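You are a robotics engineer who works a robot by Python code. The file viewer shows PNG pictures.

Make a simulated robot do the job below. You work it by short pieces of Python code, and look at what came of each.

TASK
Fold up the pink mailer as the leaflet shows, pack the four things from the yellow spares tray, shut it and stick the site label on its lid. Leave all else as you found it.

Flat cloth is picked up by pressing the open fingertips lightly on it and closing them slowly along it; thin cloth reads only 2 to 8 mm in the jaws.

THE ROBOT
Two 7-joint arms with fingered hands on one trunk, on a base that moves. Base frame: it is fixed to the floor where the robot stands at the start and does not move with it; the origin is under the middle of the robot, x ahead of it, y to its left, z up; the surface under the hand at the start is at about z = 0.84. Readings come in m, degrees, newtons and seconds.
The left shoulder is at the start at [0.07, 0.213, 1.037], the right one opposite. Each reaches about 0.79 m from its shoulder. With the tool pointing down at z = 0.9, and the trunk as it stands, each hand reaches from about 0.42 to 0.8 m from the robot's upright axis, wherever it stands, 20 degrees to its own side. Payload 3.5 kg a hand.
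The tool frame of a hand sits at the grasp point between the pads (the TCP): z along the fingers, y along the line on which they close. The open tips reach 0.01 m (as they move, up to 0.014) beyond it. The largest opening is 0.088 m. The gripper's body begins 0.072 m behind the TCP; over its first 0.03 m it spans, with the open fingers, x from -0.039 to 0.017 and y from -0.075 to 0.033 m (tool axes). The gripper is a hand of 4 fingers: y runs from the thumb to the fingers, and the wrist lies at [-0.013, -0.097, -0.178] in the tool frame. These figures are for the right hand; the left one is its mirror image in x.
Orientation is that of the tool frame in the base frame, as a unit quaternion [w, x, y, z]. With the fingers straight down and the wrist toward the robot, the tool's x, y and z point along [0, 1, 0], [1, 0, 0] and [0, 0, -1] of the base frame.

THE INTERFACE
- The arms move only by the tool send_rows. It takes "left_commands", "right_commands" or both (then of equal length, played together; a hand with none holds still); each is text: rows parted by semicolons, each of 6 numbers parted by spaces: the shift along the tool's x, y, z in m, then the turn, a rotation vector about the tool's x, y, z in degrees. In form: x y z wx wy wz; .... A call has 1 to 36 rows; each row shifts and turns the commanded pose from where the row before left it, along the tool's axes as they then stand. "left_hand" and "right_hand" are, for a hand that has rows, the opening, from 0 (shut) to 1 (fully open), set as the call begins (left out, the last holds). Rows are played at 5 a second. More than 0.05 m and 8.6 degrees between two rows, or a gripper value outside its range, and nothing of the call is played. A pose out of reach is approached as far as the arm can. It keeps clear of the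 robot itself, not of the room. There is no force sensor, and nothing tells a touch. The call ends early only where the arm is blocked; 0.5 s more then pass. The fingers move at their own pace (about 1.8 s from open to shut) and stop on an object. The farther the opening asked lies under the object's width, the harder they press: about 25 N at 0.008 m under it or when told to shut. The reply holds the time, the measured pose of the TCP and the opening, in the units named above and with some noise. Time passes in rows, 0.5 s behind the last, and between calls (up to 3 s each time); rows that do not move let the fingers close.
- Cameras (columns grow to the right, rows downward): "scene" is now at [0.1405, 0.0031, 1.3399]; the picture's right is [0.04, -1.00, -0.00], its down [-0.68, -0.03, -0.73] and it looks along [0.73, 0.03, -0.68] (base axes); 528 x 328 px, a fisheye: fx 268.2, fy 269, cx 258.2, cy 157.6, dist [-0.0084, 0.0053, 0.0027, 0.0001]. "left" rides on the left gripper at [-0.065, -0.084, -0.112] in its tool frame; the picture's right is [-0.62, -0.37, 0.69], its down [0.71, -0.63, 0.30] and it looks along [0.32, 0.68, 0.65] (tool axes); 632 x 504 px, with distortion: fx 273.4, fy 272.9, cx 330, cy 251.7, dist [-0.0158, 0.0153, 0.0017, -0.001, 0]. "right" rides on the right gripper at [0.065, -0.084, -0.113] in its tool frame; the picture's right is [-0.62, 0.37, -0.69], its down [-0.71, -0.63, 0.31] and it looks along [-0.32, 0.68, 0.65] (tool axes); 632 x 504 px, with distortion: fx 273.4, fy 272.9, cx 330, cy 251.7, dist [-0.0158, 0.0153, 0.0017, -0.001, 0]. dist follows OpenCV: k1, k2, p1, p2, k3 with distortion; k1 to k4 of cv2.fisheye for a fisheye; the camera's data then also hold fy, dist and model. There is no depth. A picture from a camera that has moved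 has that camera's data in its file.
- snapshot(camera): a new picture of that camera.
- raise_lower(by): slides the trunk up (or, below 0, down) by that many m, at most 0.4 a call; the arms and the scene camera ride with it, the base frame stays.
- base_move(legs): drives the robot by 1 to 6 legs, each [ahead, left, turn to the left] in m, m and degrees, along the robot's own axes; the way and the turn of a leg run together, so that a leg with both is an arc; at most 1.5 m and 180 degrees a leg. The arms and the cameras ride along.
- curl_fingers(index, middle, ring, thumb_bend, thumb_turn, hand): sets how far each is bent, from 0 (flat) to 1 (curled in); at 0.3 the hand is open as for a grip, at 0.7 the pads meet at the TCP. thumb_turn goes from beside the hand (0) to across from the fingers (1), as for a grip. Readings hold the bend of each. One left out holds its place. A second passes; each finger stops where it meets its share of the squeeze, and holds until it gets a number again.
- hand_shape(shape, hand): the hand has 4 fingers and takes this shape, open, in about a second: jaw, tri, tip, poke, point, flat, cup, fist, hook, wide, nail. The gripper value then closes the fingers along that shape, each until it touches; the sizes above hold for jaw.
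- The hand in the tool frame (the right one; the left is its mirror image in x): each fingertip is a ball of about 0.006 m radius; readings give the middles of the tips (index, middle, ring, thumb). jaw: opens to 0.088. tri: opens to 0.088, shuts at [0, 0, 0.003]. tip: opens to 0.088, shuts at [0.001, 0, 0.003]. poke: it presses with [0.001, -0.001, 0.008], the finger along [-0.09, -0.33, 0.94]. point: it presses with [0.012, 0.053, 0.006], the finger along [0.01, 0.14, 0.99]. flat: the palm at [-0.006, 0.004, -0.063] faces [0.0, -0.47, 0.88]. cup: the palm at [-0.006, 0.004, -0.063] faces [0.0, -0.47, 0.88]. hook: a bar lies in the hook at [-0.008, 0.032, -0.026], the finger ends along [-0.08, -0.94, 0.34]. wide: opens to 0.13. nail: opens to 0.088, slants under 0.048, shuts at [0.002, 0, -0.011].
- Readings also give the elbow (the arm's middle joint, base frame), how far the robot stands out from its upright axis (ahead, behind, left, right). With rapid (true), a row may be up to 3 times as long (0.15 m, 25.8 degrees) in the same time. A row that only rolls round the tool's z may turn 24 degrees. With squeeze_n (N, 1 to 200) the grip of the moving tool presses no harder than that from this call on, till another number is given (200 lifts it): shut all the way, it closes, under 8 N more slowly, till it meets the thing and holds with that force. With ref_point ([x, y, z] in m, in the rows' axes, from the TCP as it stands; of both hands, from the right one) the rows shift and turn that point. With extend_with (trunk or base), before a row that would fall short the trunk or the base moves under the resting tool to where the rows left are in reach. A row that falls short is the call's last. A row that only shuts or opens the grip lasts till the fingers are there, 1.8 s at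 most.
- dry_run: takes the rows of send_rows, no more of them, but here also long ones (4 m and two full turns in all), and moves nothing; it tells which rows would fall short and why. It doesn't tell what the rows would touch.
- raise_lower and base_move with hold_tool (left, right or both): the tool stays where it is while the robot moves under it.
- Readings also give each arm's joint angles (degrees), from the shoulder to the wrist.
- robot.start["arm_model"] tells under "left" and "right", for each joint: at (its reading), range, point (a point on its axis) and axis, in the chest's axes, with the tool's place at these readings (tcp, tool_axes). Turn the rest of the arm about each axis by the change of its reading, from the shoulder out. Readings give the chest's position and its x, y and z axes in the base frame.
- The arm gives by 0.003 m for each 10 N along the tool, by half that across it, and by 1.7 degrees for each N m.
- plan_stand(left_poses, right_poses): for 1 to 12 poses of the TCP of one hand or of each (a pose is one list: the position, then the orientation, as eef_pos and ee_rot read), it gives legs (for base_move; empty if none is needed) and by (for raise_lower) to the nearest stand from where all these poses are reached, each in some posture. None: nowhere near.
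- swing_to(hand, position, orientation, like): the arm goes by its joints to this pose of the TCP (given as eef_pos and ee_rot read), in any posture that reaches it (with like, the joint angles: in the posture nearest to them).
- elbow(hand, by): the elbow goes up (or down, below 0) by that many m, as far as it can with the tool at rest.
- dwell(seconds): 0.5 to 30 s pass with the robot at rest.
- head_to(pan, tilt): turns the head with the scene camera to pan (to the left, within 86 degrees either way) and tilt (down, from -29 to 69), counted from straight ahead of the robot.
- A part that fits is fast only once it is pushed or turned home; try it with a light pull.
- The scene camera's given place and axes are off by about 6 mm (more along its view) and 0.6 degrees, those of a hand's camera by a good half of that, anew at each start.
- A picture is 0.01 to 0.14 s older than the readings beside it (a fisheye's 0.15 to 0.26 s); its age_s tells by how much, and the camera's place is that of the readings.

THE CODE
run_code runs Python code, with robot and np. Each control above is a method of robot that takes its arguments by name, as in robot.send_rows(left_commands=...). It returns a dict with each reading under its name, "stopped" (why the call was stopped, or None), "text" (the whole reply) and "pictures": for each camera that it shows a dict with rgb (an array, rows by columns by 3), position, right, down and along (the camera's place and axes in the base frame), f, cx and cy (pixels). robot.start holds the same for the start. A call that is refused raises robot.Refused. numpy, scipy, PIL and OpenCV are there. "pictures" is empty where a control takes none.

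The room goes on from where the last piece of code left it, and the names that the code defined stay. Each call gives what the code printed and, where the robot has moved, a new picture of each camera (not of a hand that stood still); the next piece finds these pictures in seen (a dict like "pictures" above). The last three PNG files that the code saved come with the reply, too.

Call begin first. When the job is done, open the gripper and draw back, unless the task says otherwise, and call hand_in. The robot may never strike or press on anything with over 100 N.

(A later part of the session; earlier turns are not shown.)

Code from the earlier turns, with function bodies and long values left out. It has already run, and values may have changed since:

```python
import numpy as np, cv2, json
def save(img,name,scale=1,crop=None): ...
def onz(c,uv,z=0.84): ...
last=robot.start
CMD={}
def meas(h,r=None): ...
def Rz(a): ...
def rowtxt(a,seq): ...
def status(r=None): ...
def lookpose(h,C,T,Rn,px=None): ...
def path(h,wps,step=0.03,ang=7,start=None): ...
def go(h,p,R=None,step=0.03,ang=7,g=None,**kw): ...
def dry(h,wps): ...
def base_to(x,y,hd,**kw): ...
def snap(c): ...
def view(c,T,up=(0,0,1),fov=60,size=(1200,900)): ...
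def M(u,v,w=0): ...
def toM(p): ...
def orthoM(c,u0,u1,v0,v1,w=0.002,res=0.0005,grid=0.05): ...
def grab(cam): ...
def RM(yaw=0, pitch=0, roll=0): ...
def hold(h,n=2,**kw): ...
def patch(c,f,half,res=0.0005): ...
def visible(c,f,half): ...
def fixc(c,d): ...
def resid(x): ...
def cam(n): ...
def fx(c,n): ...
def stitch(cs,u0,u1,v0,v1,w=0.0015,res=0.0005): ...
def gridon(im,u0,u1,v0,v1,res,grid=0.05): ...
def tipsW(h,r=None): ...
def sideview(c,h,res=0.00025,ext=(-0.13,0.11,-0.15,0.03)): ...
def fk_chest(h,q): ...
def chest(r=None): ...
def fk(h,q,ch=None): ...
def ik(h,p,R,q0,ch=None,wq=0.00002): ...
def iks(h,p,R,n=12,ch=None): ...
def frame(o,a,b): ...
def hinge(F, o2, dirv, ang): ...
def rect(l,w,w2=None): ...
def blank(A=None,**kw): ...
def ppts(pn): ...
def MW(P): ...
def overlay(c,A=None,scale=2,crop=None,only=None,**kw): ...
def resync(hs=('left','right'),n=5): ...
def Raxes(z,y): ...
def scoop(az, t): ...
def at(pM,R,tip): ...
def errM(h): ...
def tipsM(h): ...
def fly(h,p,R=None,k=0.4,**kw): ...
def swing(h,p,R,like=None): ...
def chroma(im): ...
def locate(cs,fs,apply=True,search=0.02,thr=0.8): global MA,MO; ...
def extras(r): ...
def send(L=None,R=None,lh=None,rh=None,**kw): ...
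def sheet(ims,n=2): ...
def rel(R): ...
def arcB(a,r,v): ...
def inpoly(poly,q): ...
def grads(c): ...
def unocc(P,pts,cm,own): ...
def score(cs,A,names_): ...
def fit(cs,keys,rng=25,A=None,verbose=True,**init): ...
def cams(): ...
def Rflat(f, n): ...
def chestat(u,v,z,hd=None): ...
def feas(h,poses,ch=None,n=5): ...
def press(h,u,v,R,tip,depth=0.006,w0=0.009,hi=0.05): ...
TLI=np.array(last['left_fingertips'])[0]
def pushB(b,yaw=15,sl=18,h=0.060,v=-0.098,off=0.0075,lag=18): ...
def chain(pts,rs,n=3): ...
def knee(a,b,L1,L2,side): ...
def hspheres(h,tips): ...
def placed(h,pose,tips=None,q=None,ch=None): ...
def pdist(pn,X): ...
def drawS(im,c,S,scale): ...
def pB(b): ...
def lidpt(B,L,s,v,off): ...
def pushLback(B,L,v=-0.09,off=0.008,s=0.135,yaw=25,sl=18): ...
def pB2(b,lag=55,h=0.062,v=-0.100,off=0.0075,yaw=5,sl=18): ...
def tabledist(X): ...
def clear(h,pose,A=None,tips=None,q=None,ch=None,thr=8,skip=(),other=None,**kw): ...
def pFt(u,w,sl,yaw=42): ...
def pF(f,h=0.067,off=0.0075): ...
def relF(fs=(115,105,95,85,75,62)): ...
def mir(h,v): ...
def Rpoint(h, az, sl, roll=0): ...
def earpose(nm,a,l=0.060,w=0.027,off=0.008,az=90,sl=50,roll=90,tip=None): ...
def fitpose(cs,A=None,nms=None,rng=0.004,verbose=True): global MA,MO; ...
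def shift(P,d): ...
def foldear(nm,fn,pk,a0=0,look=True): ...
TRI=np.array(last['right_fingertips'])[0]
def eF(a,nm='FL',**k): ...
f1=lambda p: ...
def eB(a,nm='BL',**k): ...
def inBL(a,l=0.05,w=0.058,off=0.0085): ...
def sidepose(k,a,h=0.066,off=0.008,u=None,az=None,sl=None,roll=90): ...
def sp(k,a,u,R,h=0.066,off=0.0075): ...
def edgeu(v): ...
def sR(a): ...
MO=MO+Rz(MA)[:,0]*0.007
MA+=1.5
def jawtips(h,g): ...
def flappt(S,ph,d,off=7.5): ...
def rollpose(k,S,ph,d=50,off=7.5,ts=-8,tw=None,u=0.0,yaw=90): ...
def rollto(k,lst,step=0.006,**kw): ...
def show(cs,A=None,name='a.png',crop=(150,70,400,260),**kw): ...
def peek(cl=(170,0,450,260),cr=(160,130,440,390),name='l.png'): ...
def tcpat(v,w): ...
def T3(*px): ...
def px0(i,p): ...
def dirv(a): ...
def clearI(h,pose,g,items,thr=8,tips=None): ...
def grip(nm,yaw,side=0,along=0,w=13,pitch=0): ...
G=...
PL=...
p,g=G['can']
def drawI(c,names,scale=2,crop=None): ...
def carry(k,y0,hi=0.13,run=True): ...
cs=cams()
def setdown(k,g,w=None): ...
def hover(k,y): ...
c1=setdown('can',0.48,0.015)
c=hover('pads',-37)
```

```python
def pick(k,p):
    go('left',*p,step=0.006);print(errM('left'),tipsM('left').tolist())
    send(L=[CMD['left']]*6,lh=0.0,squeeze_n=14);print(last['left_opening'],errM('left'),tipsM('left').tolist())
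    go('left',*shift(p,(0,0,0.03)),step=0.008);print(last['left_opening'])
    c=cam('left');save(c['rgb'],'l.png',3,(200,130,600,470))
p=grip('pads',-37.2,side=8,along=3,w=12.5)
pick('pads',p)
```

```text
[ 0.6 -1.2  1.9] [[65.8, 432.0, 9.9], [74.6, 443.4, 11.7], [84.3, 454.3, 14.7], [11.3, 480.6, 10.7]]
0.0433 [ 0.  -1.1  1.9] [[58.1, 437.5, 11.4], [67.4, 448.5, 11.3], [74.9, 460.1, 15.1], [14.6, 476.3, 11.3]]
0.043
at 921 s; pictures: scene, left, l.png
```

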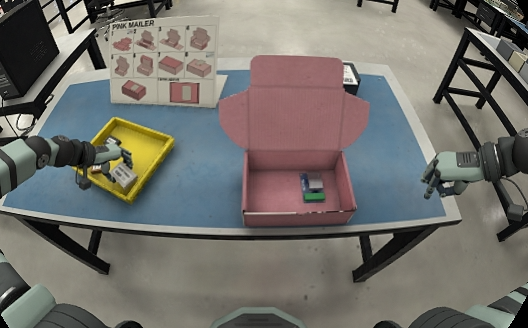

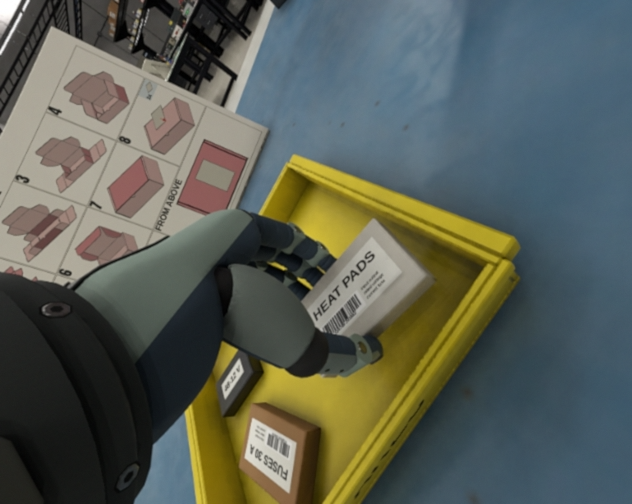

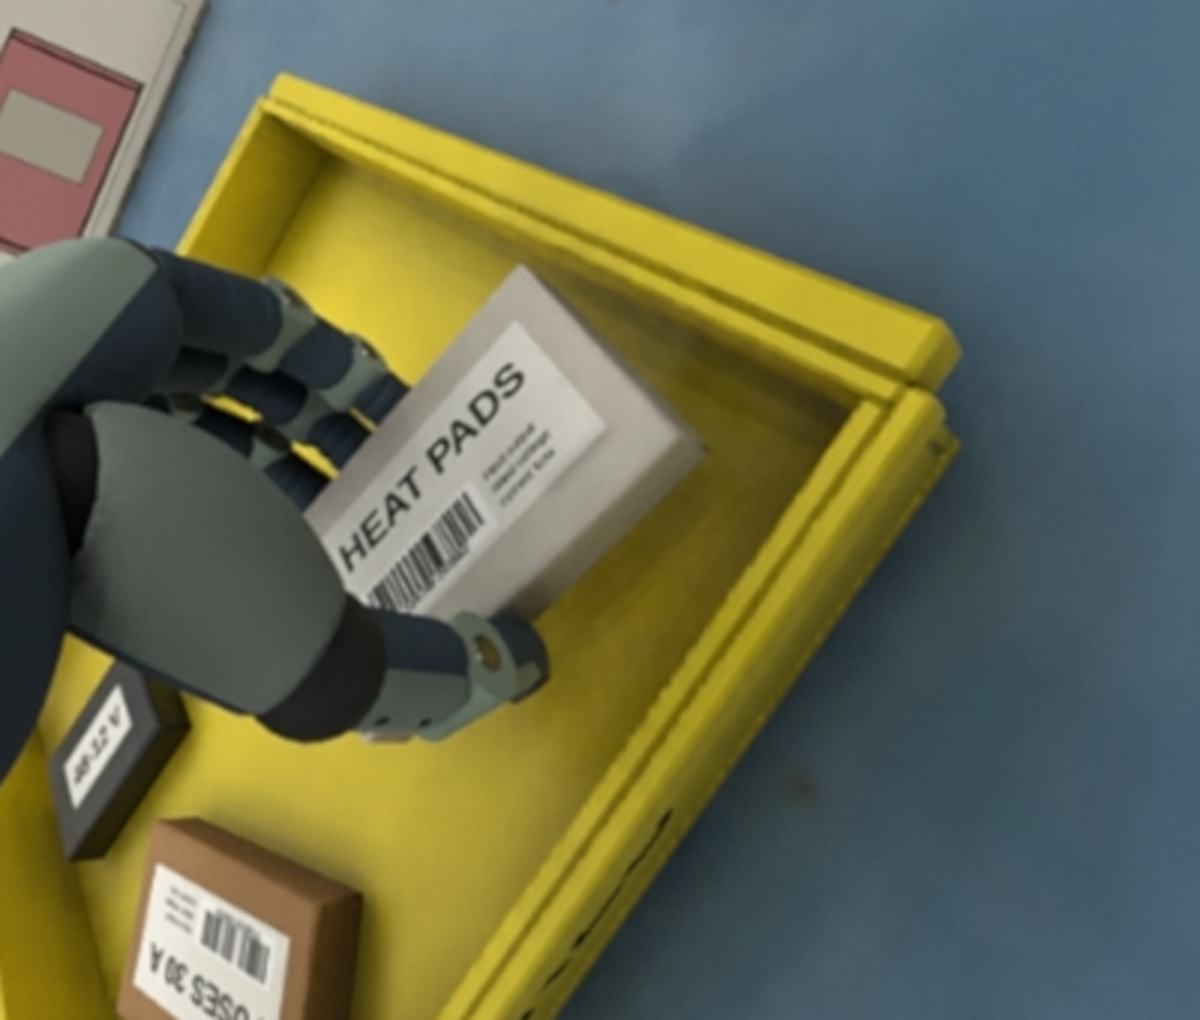

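```python
pc=toM(onz(c1,[(200+x/2,130+y/2) for x,y in [(547,360),(326,548),(418,231)]],0.8446))*1000;print(pc.round(1))
vl=pc[:2,1].max()/1000
PL['pads']=(M(0.033,vl+0.0245+0.004,0.0145),RM(-90,0));print(toM(PL['pads'][0]))
carry('pads',-37)
cs=cams();save(cs[1]['rgb'],'l.png',3,(200,130,600,470));save(cs[0]['rgb'],'s.png',5,(220,120,380,240))
```

```text
[[-20.9 -20.8   4.6]
 [ 65.5 -19.4   4.6]
 [-19.1 -76.5   4.6]]
[0.033  0.0091 0.0145]
[(0, 'index/tray:16 middle/tray:16 thumb/tray:16 ring/tray:19')]
every row is in reach
0.0428 [ 0.5 -1.2 -0.3]
at 928 s; pictures: scene, left, l.png, s.png
```

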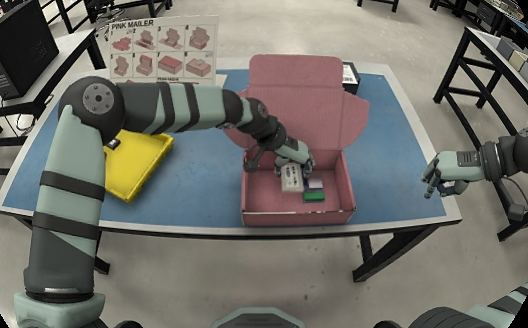

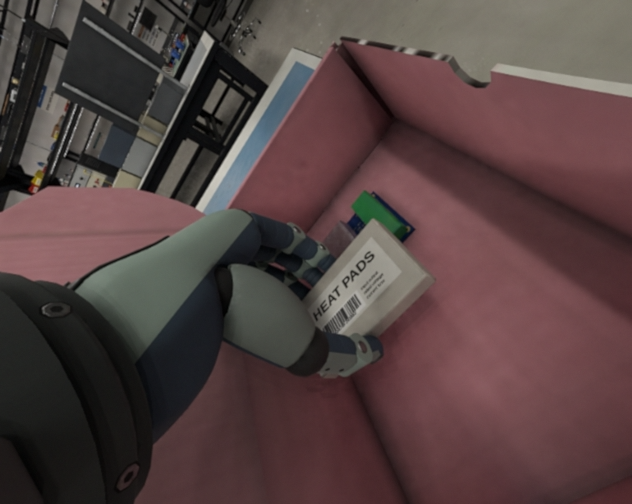

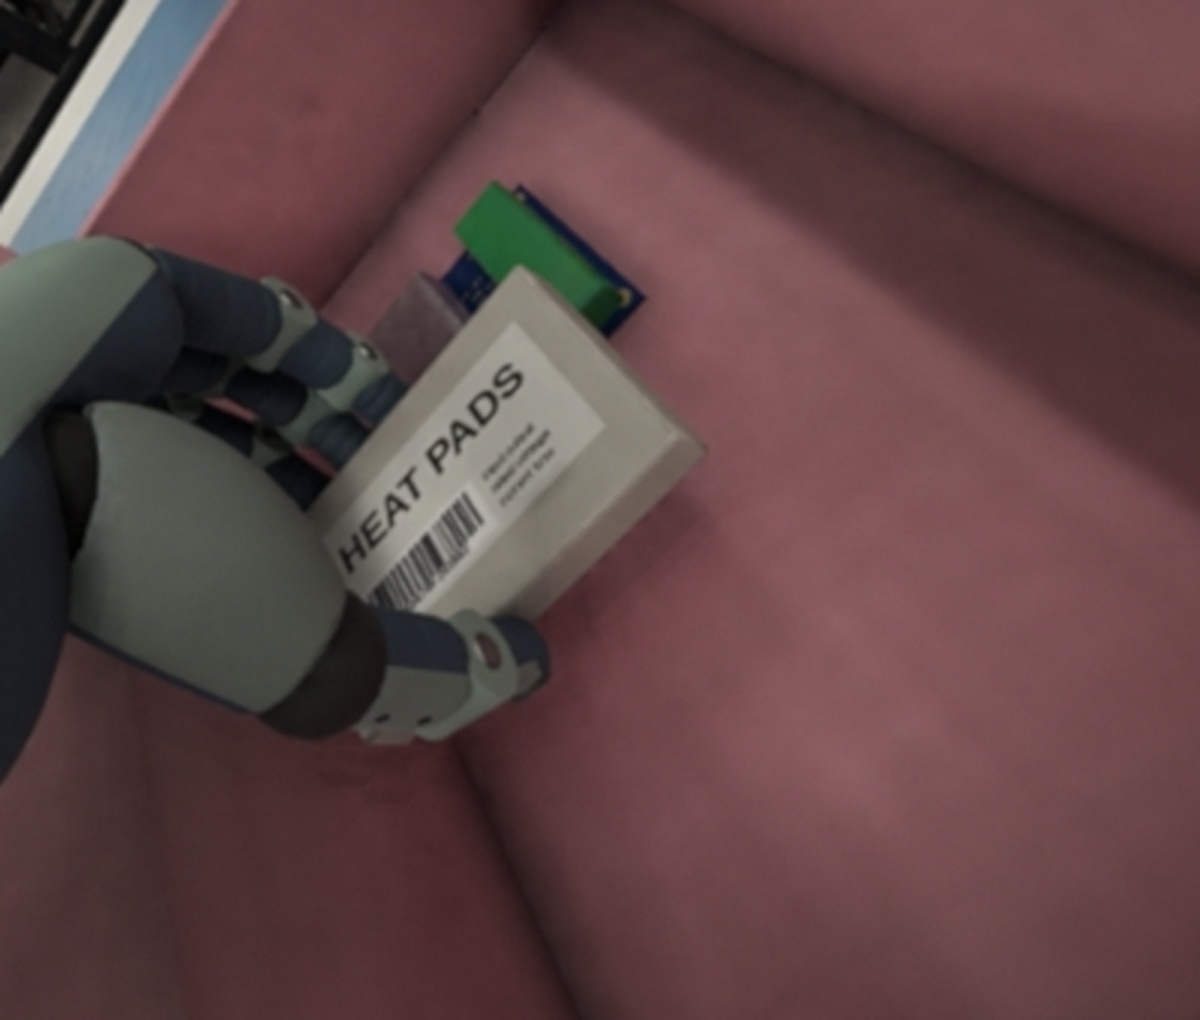

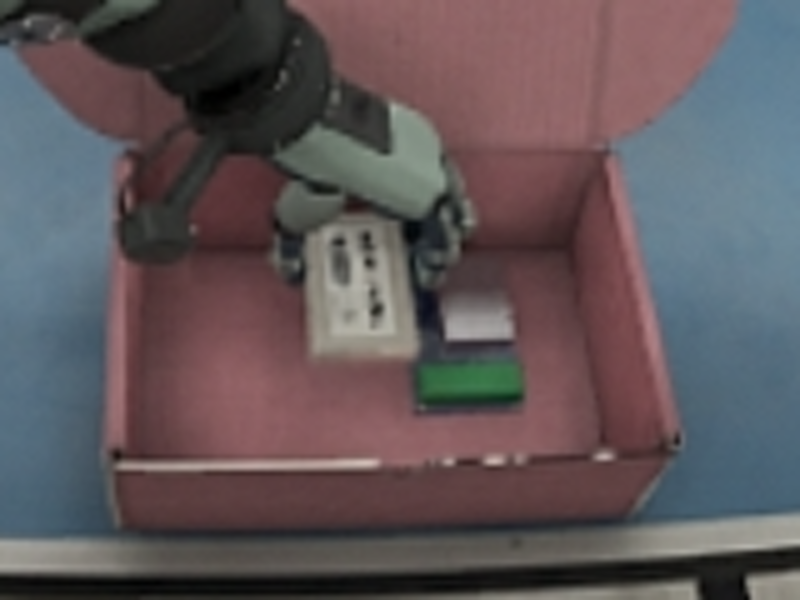

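```python
c2=setdown('pads',(49+7)/88,0.0145)
c=hover('fuse',12)
save(c2['rgb'],'l1.png',2,(200,130,600,470));save(drawI(c,['fuse','conv'],3,(200,130,600,470)),'l.png')
```

```text
down [0.2 0.7 0.3] [11.8 12.1 15.4 12.1]
0.0561
every row is in reach
large err left [-1.7  1.4  4.7]
[-0.9 -0.   1.3] 0.078
at 940 s; pictures: scene, left, l1.png, l.png
```

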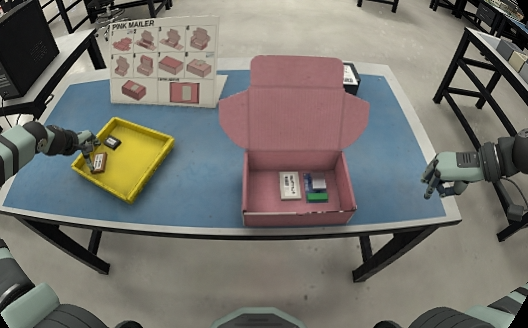

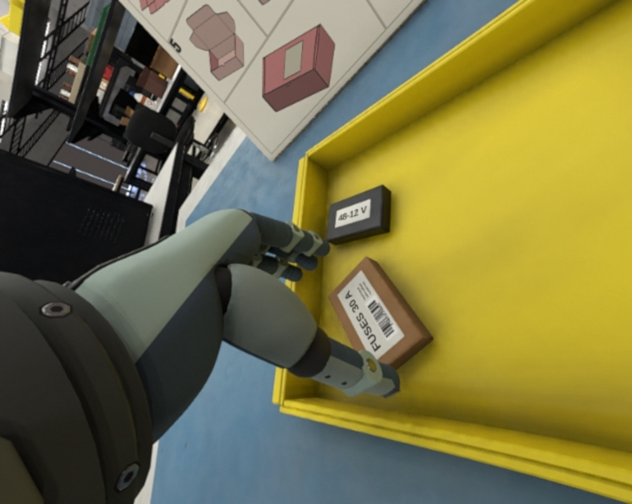

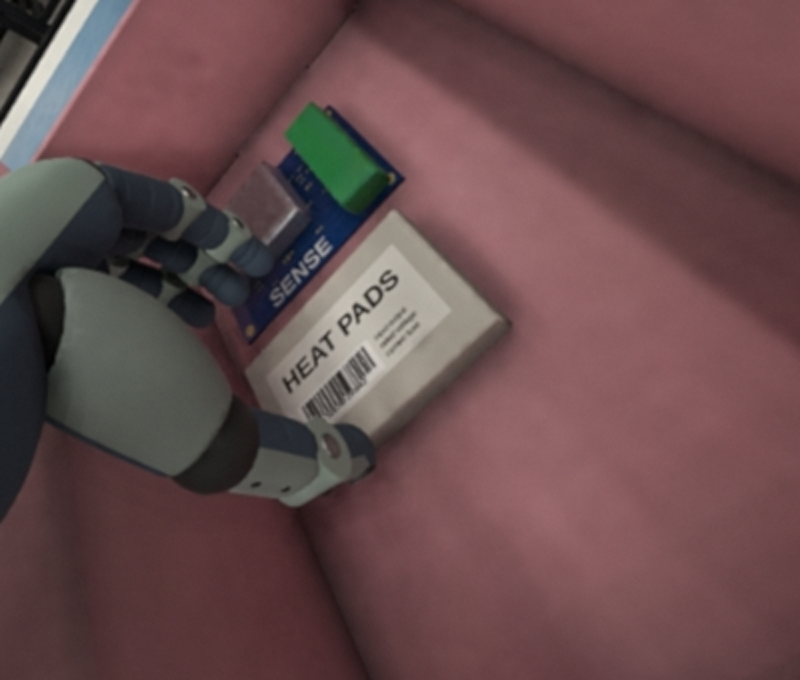

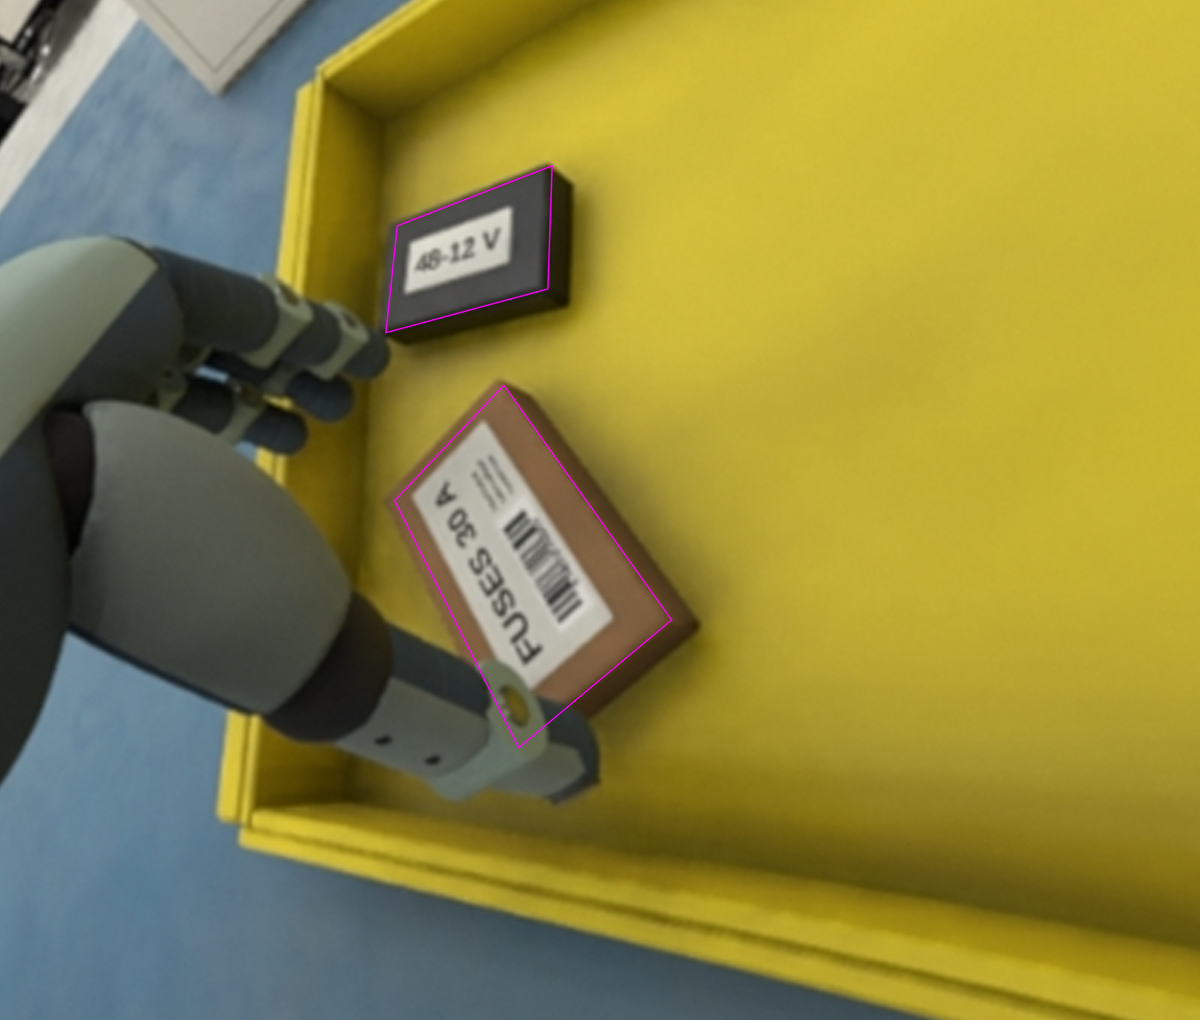

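```python
pp=toM(onz(c2,[(200+x/2,130+y/2) for x,y in [(393,210),(505,318),(246,370)]],0.854))*1000;print(pp.round(1))
pick('fuse',grip('fuse',11.7,side=-4,along=0.5,w=13))
if last['left_opening']>0.055:
    PL['fuse']=(M(-0.0445,0.036,0.014),RM(-90,0))
    carry('fuse',12)
cs=cams();save(cs[1]['rgb'],'l2.png',3,(200,130,600,470));save(cs[0]['rgb'],'s.png',5,(220,120,380,240))
```

```text
[[-12.1 -13.7  14. ]
 [-14.8  36.4  14. ]
 [ 65.7 -11.7  14. ]]
[0.8 0.4 1.8] [[140.6, 573.5, 12.0], [137.1, 588.4, 11.1], [135.4, 601.7, 15.1], [49.3, 559.5, 12.6]]
0.0668 [0.8 0.2 1.9] [[133.5, 572.1, 10.9], [129.8, 586.8, 12.4], [126.6, 599.7, 15.5], [56.4, 560.3, 11.3]]
0.0672
[(0, 'index/tray:15 thumb/tray:15 middle/tray:16 ring/tray:19')]
every row is in reach
0.0673 [-1.1  0.4 -0.8]
at 953 s; pictures: scene, left, l.png, l2.png, s.png
```

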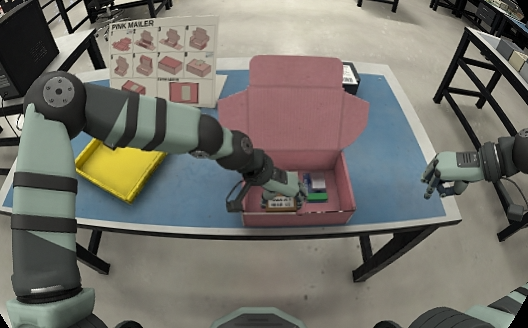

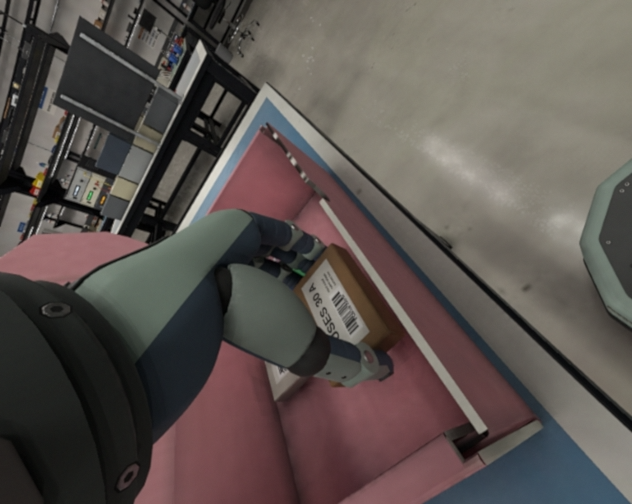

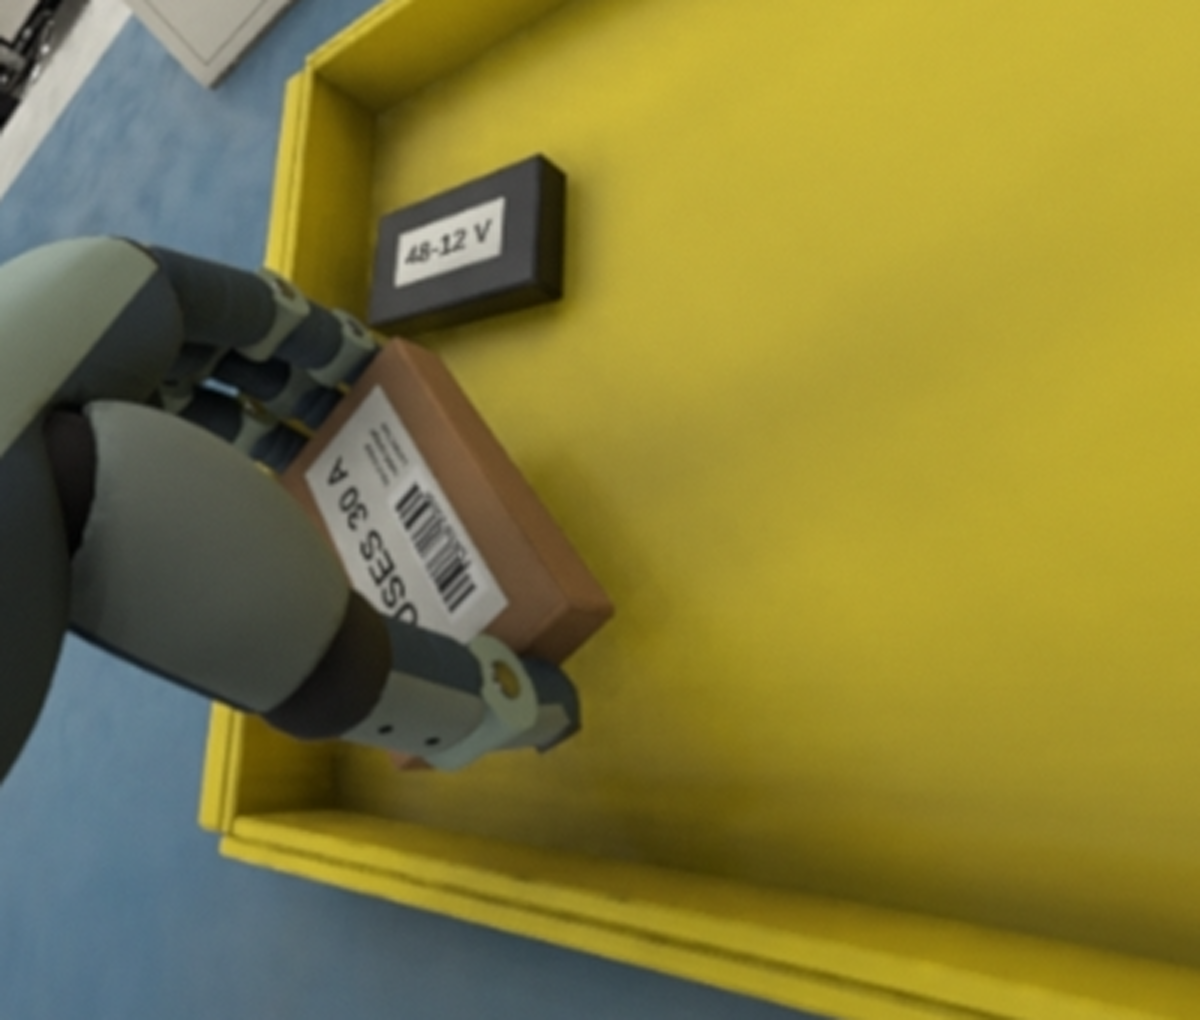

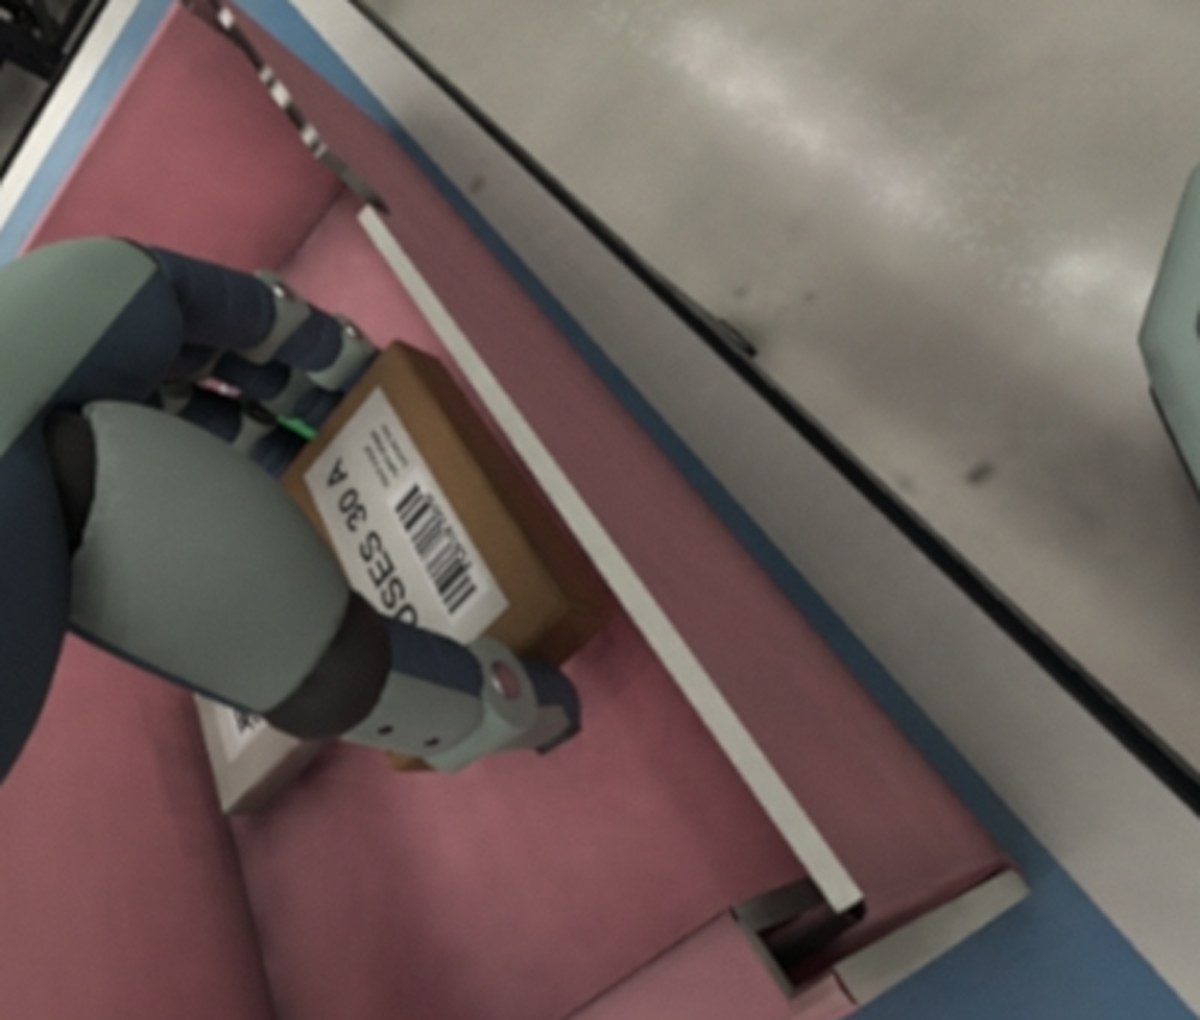

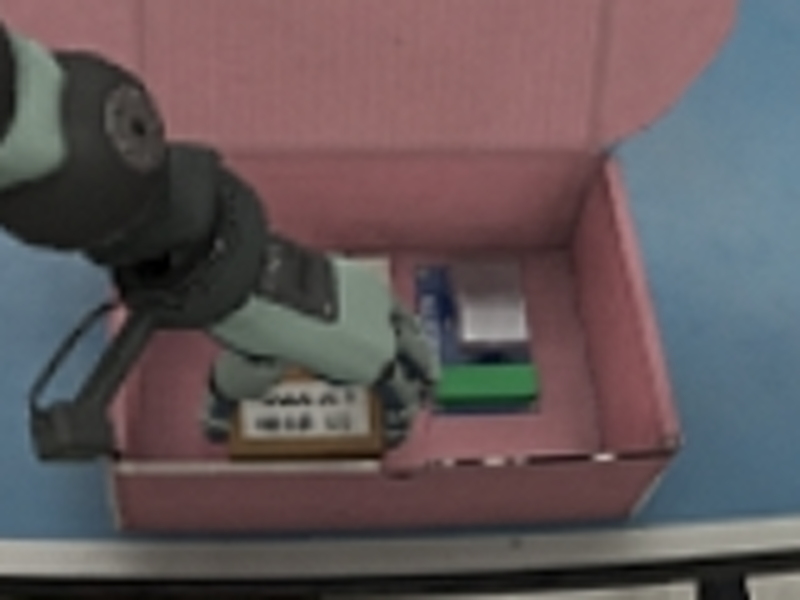

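```python
z=meas('left')[0][2]+0.0025
print((toM(onz(cs[1],[(200+x/3,130+y/3) for x,y in [(395,340),(573,603),(280,478)]],z))*1000).round(1))
c3=setdown('fuse',(68+8)/88,0.0145)
c=hover('conv',-27)
save(c3['rgb'],'l1.png',2,(200,130,600,470));save(drawI(c,['conv'],3,(200,130,600,470)),'l.png')
```

```text
[[-60.5   1.9  45.1]
 [-63.   70.9  45.1]
 [-17.8   2.7  45.1]]
down [-0.1 -0.2  0.6] [11.2 12.  15.7 12.1]
0.0764
every row is in reach
[-0.1  0.6 -0.7] 0.0501
at 966 s; pictures: scene, left, l1.png, l.png
```

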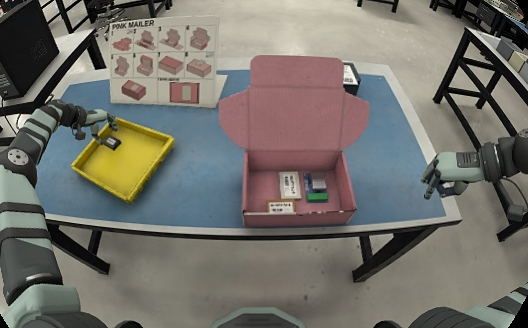

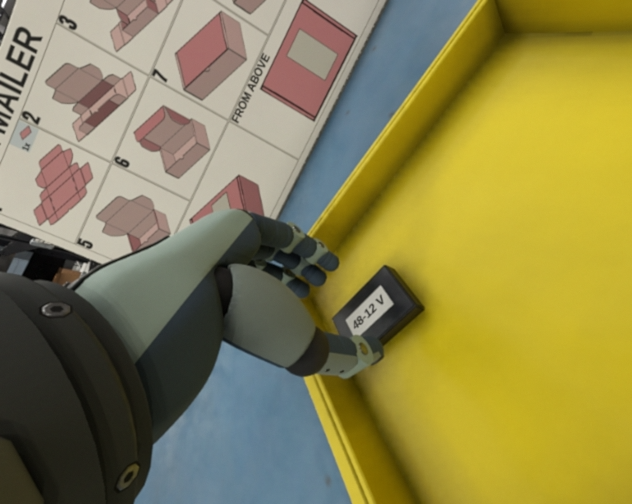

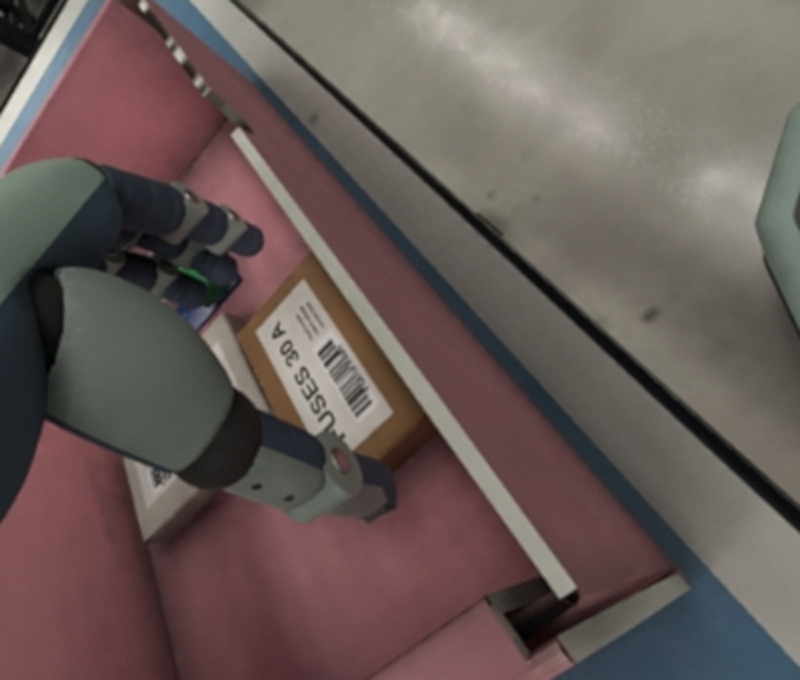

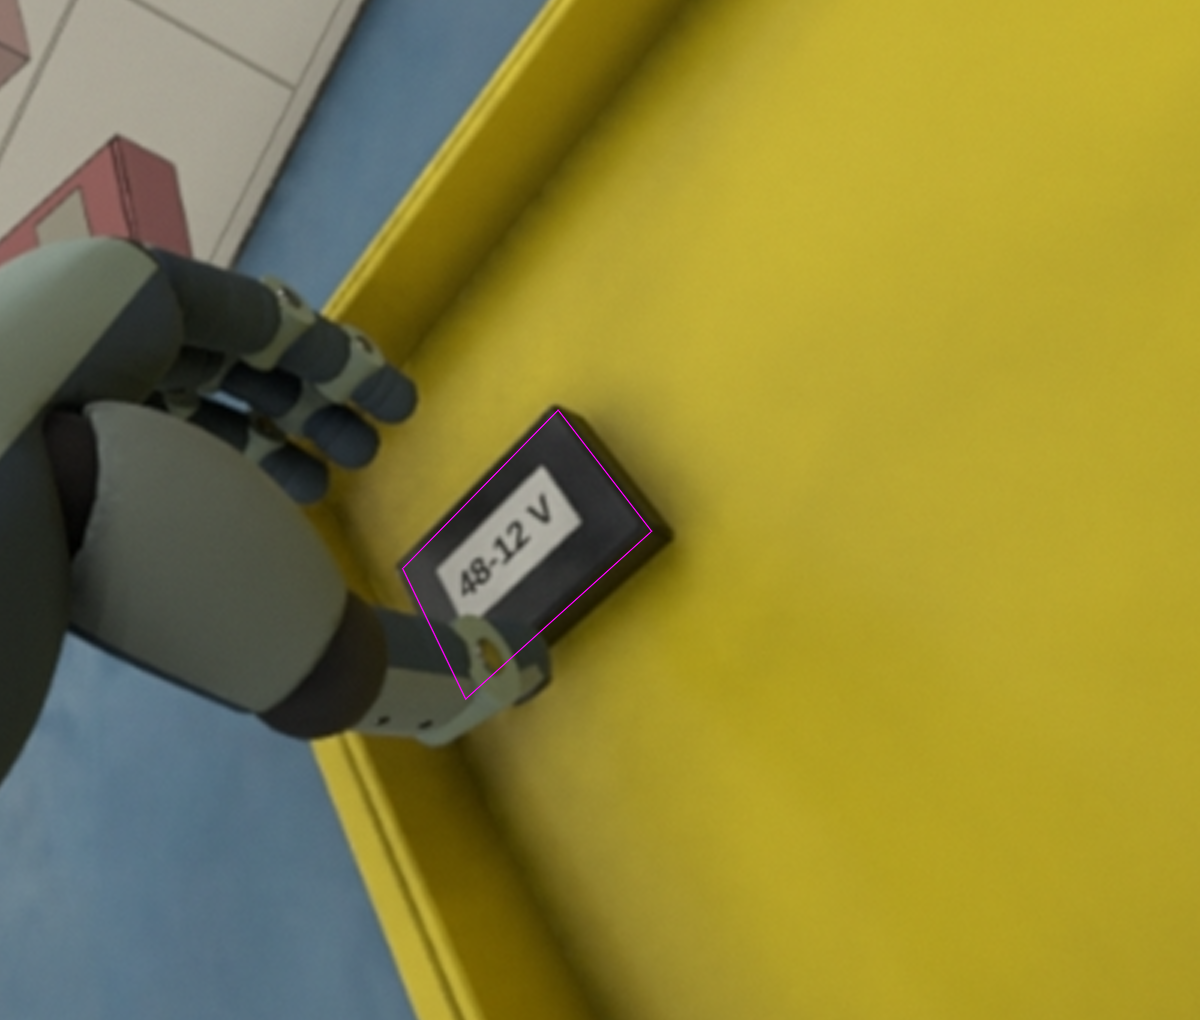

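```python
PL['conv']=(M(0.022,0.064,0.0145),RM(0,0))
print(clear('left',PL['conv'],tips=jawtips('left',0.5),thr=16,skip=('base',)),feas('left',[shift(PL['conv'],(0,0,0.12)),PL['conv']]))
pick('conv',grip('conv',-26.7,side=-4,along=0.8,w=13))
p0=CMD['left'];c=toM(p0[0]);pl=PL['conv']
wps=[(M(c[0],c[1],0.085),p0[1]),(M(0.01,0.28,0.13),RM(-20,0)),(M(0.0,0.12,0.13),RM(-5,0)),shift(pl,(0,0,0.11)),shift(pl,(0,0,0.03))]
rows=path('left',wps,step=0.025,ang=7)
bad=[(i,clear('left',r,thr=12)) for i,r in enumerate(rows)];print([b for b in bad if b[1]])
r=dry('left',wps+[pl])
```

```text
index/table:5 middle/table:5 thumb/table:6 ring/table:8 middle/B:9 ring/B:9 index/B:11 palm/IL:15 palm/PL:15 (array([14., 18.]), array([[124.,   1.,  69., 103.,  70.,   8.,  11.],
       [107.,  -3.,  61., 100.,  66.,  24.,  12.]]))
[0.2 0.  1.8] [[198.1, 534.5, 10.2], [203.2, 546.5, 11.9], [211.3, 558.2, 15.0], [145.0, 565.7, 12.2]]
0.0318 [-0.3  0.3  1.3] [[189.3, 538.4, 11.7], [196.4, 551.5, 10.7], [202.0, 562.8, 14.7], [151.1, 561.7, 12.3]]
0.0307
[(0, 'middle/tray:15 index/tray:16 thumb/tray:16 ring/tray:19')]
every row is in reach
at 972 s; pictures: scene, left, l.png
```

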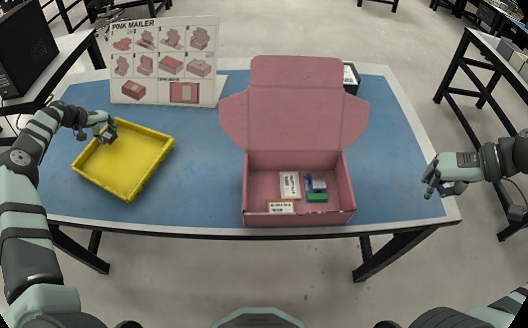

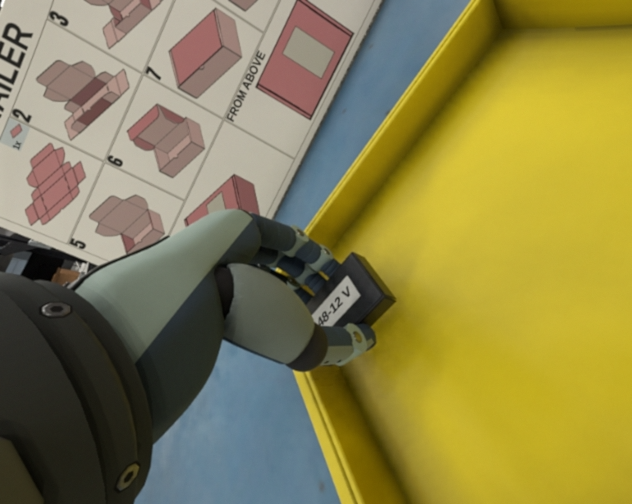

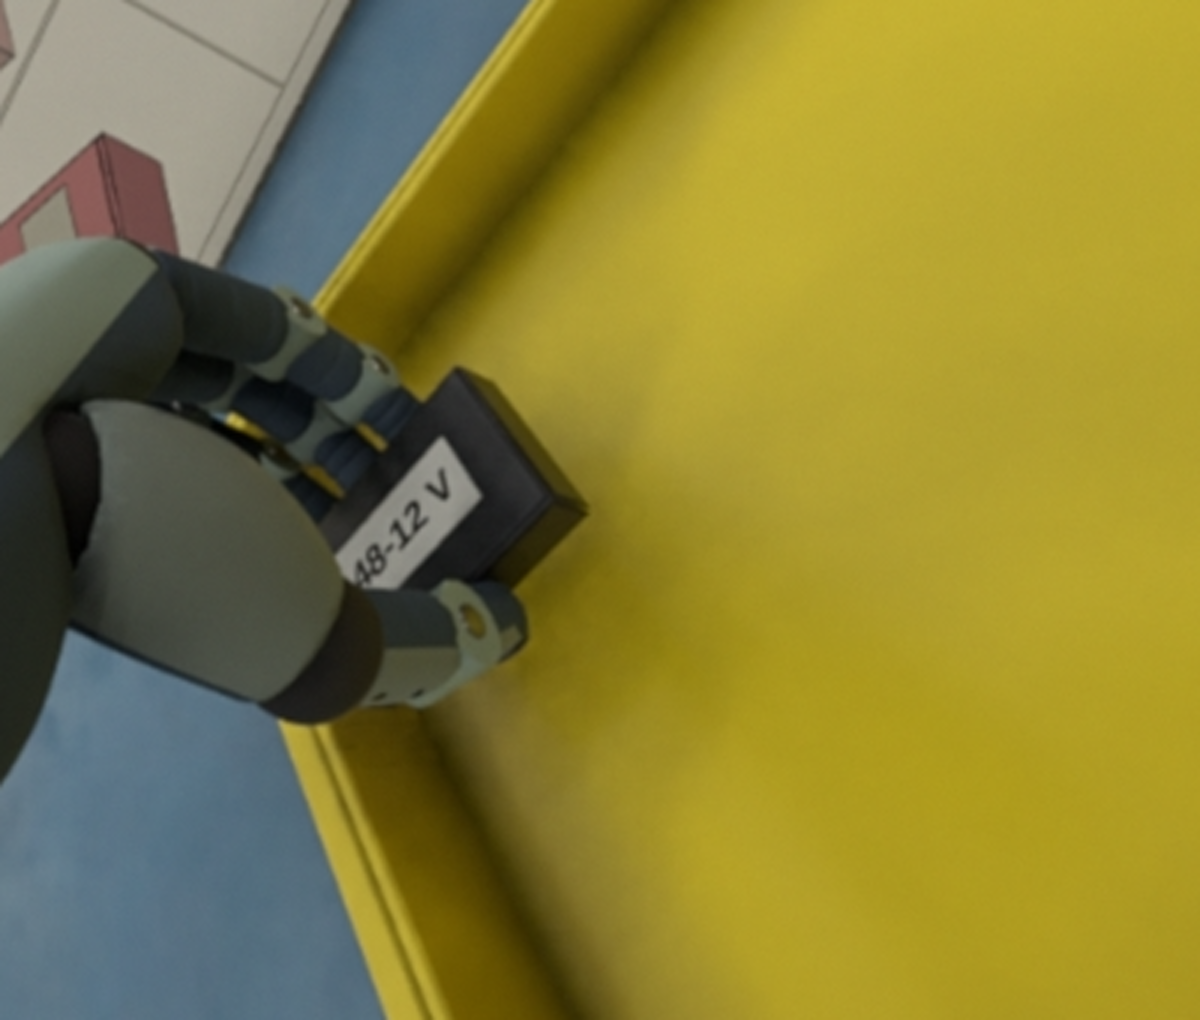

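```python
send(L=rows[:-4]);fly('left',*wps[-2]);fly('left',*wps[-1],step=0.02);print(last['left_opening'],errM('left'))
PL['conv']=(M(0.022,0.065,0.0142),RM(0,0))
c4=setdown('conv',(35+7)/88)
fly('left',M(-0.04,0.14,0.17),RM(-40,0))
cs=cams();save(cs[0]['rgb'],'s.png',6,(220,120,380,240));save(c4['rgb'],'l1.png',2,(200,130,600,470))
```

```text
0.0297 [-0.2 -0.5  1. ]
down [ 0.6 -1.5  0.4] [11.8 11.3 15.  12.6]
0.0423
at 988 s; pictures: scene, left, s.png, l1.png
```

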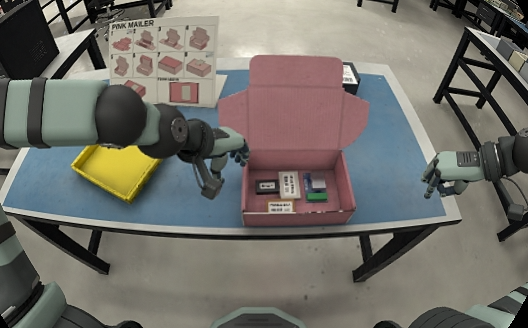

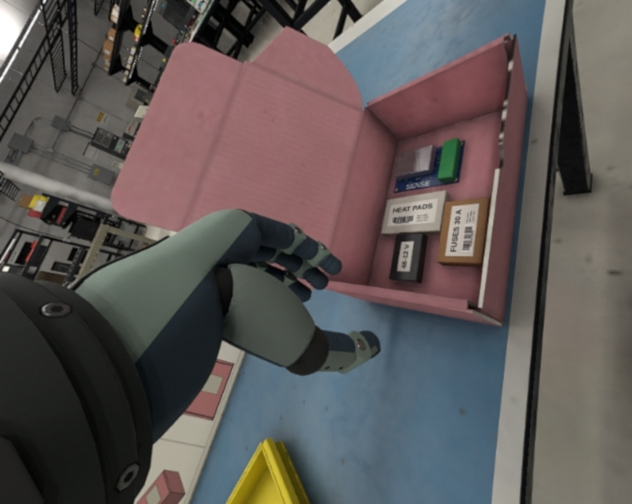

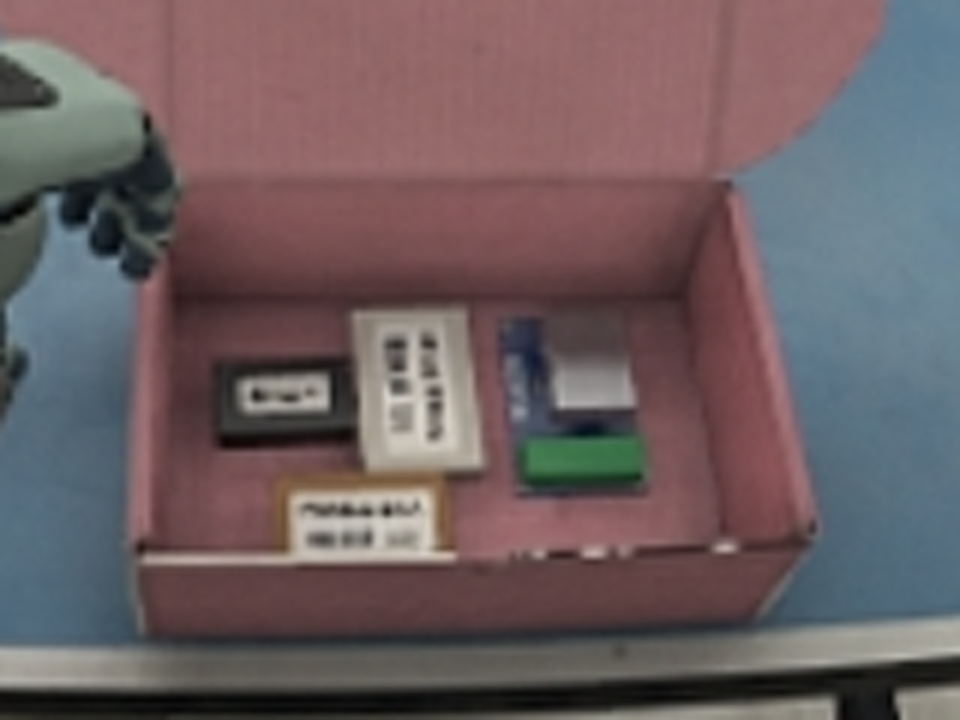

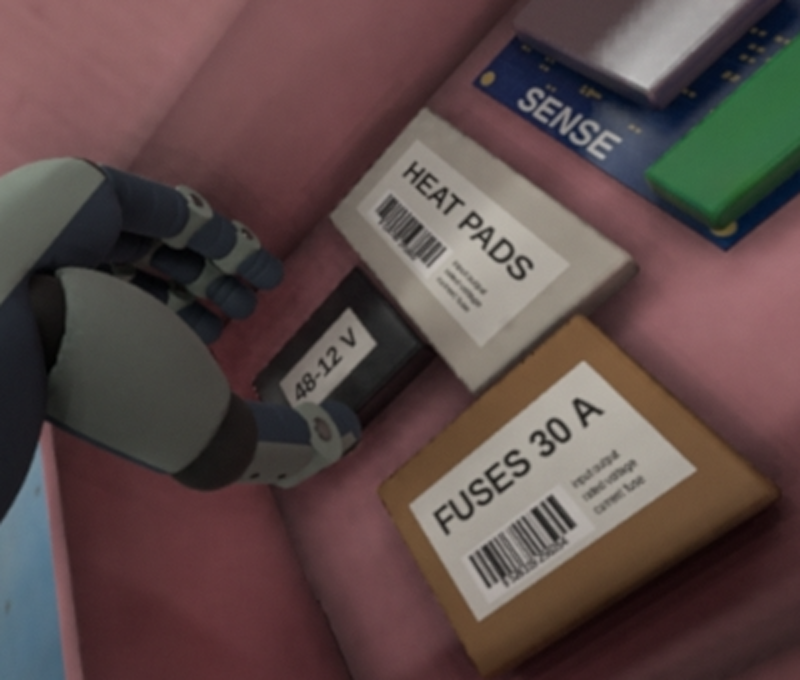

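```python
fitpose(cs,rng=0.004);ANG=fit(cs,['F','B','L','T','WL','WR'],rng=5)
print(MO,MA)
def hingept(B=None):
    B=ANG['B'] if B is None else B
    return np.array([0.079+0.078*np.cos(np.radians(B)),0.0015+0.078*np.sin(np.radians(B))])
def ldir(a): return np.array([-np.cos(np.radians(a)),np.sin(np.radians(a))])   # 0 = toward me, 90 = up
def lout(a): return np.array([np.sin(np.radians(a)),np.cos(np.radians(a))])     # outer normal
def tuckpt(th,T,d,off=0,B=None): return hingept(B)+0.1545*ldir(th)+d*ldir(th-T)+off*lout(th-T)
def angs(th,T=None,**kw):
    o=dict(L=180-th-ANG['B'],**kw)
    if T is not None:o['T']=T
    return o
def tpinch(th,T,rel,v=-0.02,d=0.052):
    p=tuckpt(th,T,d);return at((p[0],v,p[1]),RM(0,90-(th-T)+rel),(0,0,0.003))
th0=180-ANG['B']-ANG['L'];print(th0)
S1=[(th0,0,18),(108,5,15),(107,20,12),(108,35,8),(109,50,4),(110,70,-3),(110,100,-14)]
ps1=[tpinch(*a) for a in S1]
LW=(M(-0.01,0.120,0.045),RM(-90,0))
for a,p in zip(S1,ps1): print(a,(toM(p[0])*1000).round(),clear('right',p,tips=jawtips('right',0.03),other=placed('left',LW,jawtips('left',0.1)),thr=8,**angs(a[0],a[1])))
print(clear('left',LW,tips=jawtips('left',0.1),thr=15,skip=('SL','IL','PL','FL','BL'),**angs(100)))
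def wingpose(k,W,th,s=0.05,d=0.044,off=0.0075,az=None,up=10):
    h='right' if k=='R' else 'left';sv=-1 if k=='R' else 1;r=np.radians(W)
    lat=d*np.cos(r)+off*np.sin(r);n=d*np.sin(r)-off*np.cos(r)
    p=hingept()+s*ldir(th)-n*lout(th)
    if az is None: az=np.interp(W,[0,90,130],[0,10,25])
    e=ldir(thw);o=lout(thw);E=np.array([e[0],0,e[1]]);O=np.array([o[0],0,o[1]]);I=np.array([0,-sv,0.])
    z=I*np.cos(np.radians(az))+O*np.sin(np.radians(az));y=O*np.cos(np.radians(az))-I*np.sin(np.radians(az))
    z=z*np.cos(np.radians(up))-E*np.sin(np.radians(up))
    R=Rz(MA)@np.c_[np.cross(y,z),y,z]
    return at((p[0],sv*(0.112+lat),p[1]),R,TRI if k=='R' else TLI)
thw=th0
Ws=[0,30,60,90,110,128]
pkR=[[-0.0,-0.001,0.002],[-0.0072,-0.0038,-0.0391],[-0.0208,-0.0061,-0.0459],[0.005,-0.0037,-0.0343]];pkL=[[-x,y,z] for x,y,z in pkR]
FH=at((-0.038,-0.028,0.009),RM(-65,5),TLI);FHR=at((-0.038,-0.028,0.009),RM(65,5),TRI)
for W in Ws: print(W,clear('right',wingpose('R',W,th0),tips=pkR,other=placed('left',FH,pkL),thr=8,WR=W),'|',clear('left',wingpose('L',W,th0),tips=pkL,other=placed('right',FHR,pkR),thr=8,WL=W))
for cu,cv,cz in [(-0.46,0,1.14),(-0.46,0,1.22),(-0.42,0,1.2),(-0.50,0,1.2)]:
    ch=chestat(cu,cv,cz);o=[]
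    for h,ps in [('right',ps1),('left',[LW]),('right',[wingpose('R',W,th0) for W in Ws]),('left',[FH]),('left',[wingpose('L',W,th0) for W in Ws]),('right',[FHR])]:
        f=feas(h,ps,ch,n=5);o.append(None if f is None else int(f[0].min()))
    print(cu,cv,cz,o)
```

```text
pose d [-0.3 -0.3] 0.21
{'F': 85.0, 'B': 84.5, 'L': -24.5, 'T': 5.0, 'WL': 3.5, 'WR': 1.5}
[0.5426 0.0546 0.84  ] -17.953283602692863
120.0
(120.0, 0, 18) [190. -20. 261.] index/T:-1 middle/T:-1 ring/T:-1 thumb/T:-1
(108, 5, 15) [146. -20. 280.] ring/T:-1 thumb/T:-1 index/T:0 middle/T:0
(107, 20, 12) [128. -20. 282.] ring/T:-1 thumb/T:-1 index/T:0 middle/T:0
(108, 35, 8) [118. -20. 279.] ring/T:-1 index/T:0 middle/T:0 thumb/T:0
(109, 50, 4) [108. -20. 272.] index/T:0 middle/T:0 ring/T:0 thumb/T:0
(110, 70, -3) [ 97. -20. 260.] thumb/T:-1 index/T:0 middle/T:0 ring/T:0
(110, 100, -14) [ 85. -20. 235.] thumb/T:-1 index/T:0 middle/T:0 ring/T:0

0 index/WR:-1 thumb/WR:3 | index/WL:-2 thumb/WL:3 middle/WL:8
30 index/WR:0 thumb/WR:3 | index/WL:-1 thumb/WL:2
60 index/WR:0 | index/WL:-1
90 index/WR:1 | index/WL:0
110 index/WR:1 | index/WL:0
128 index/WR:2 | index/WL:1
-0.46 0 1.14 [-40, 39, 24, 29, 23, 25]
-0.46 0 1.22 [-60, 45, 29, 38, 28, 34]
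-0.42 0 1.2 [-38, 32, 18, 27, 18, 23]
-0.5 0 1.2 [None, 51, 37, 45, 36, 40]
at 988 s; pictures: none, as the robot has not moved
```

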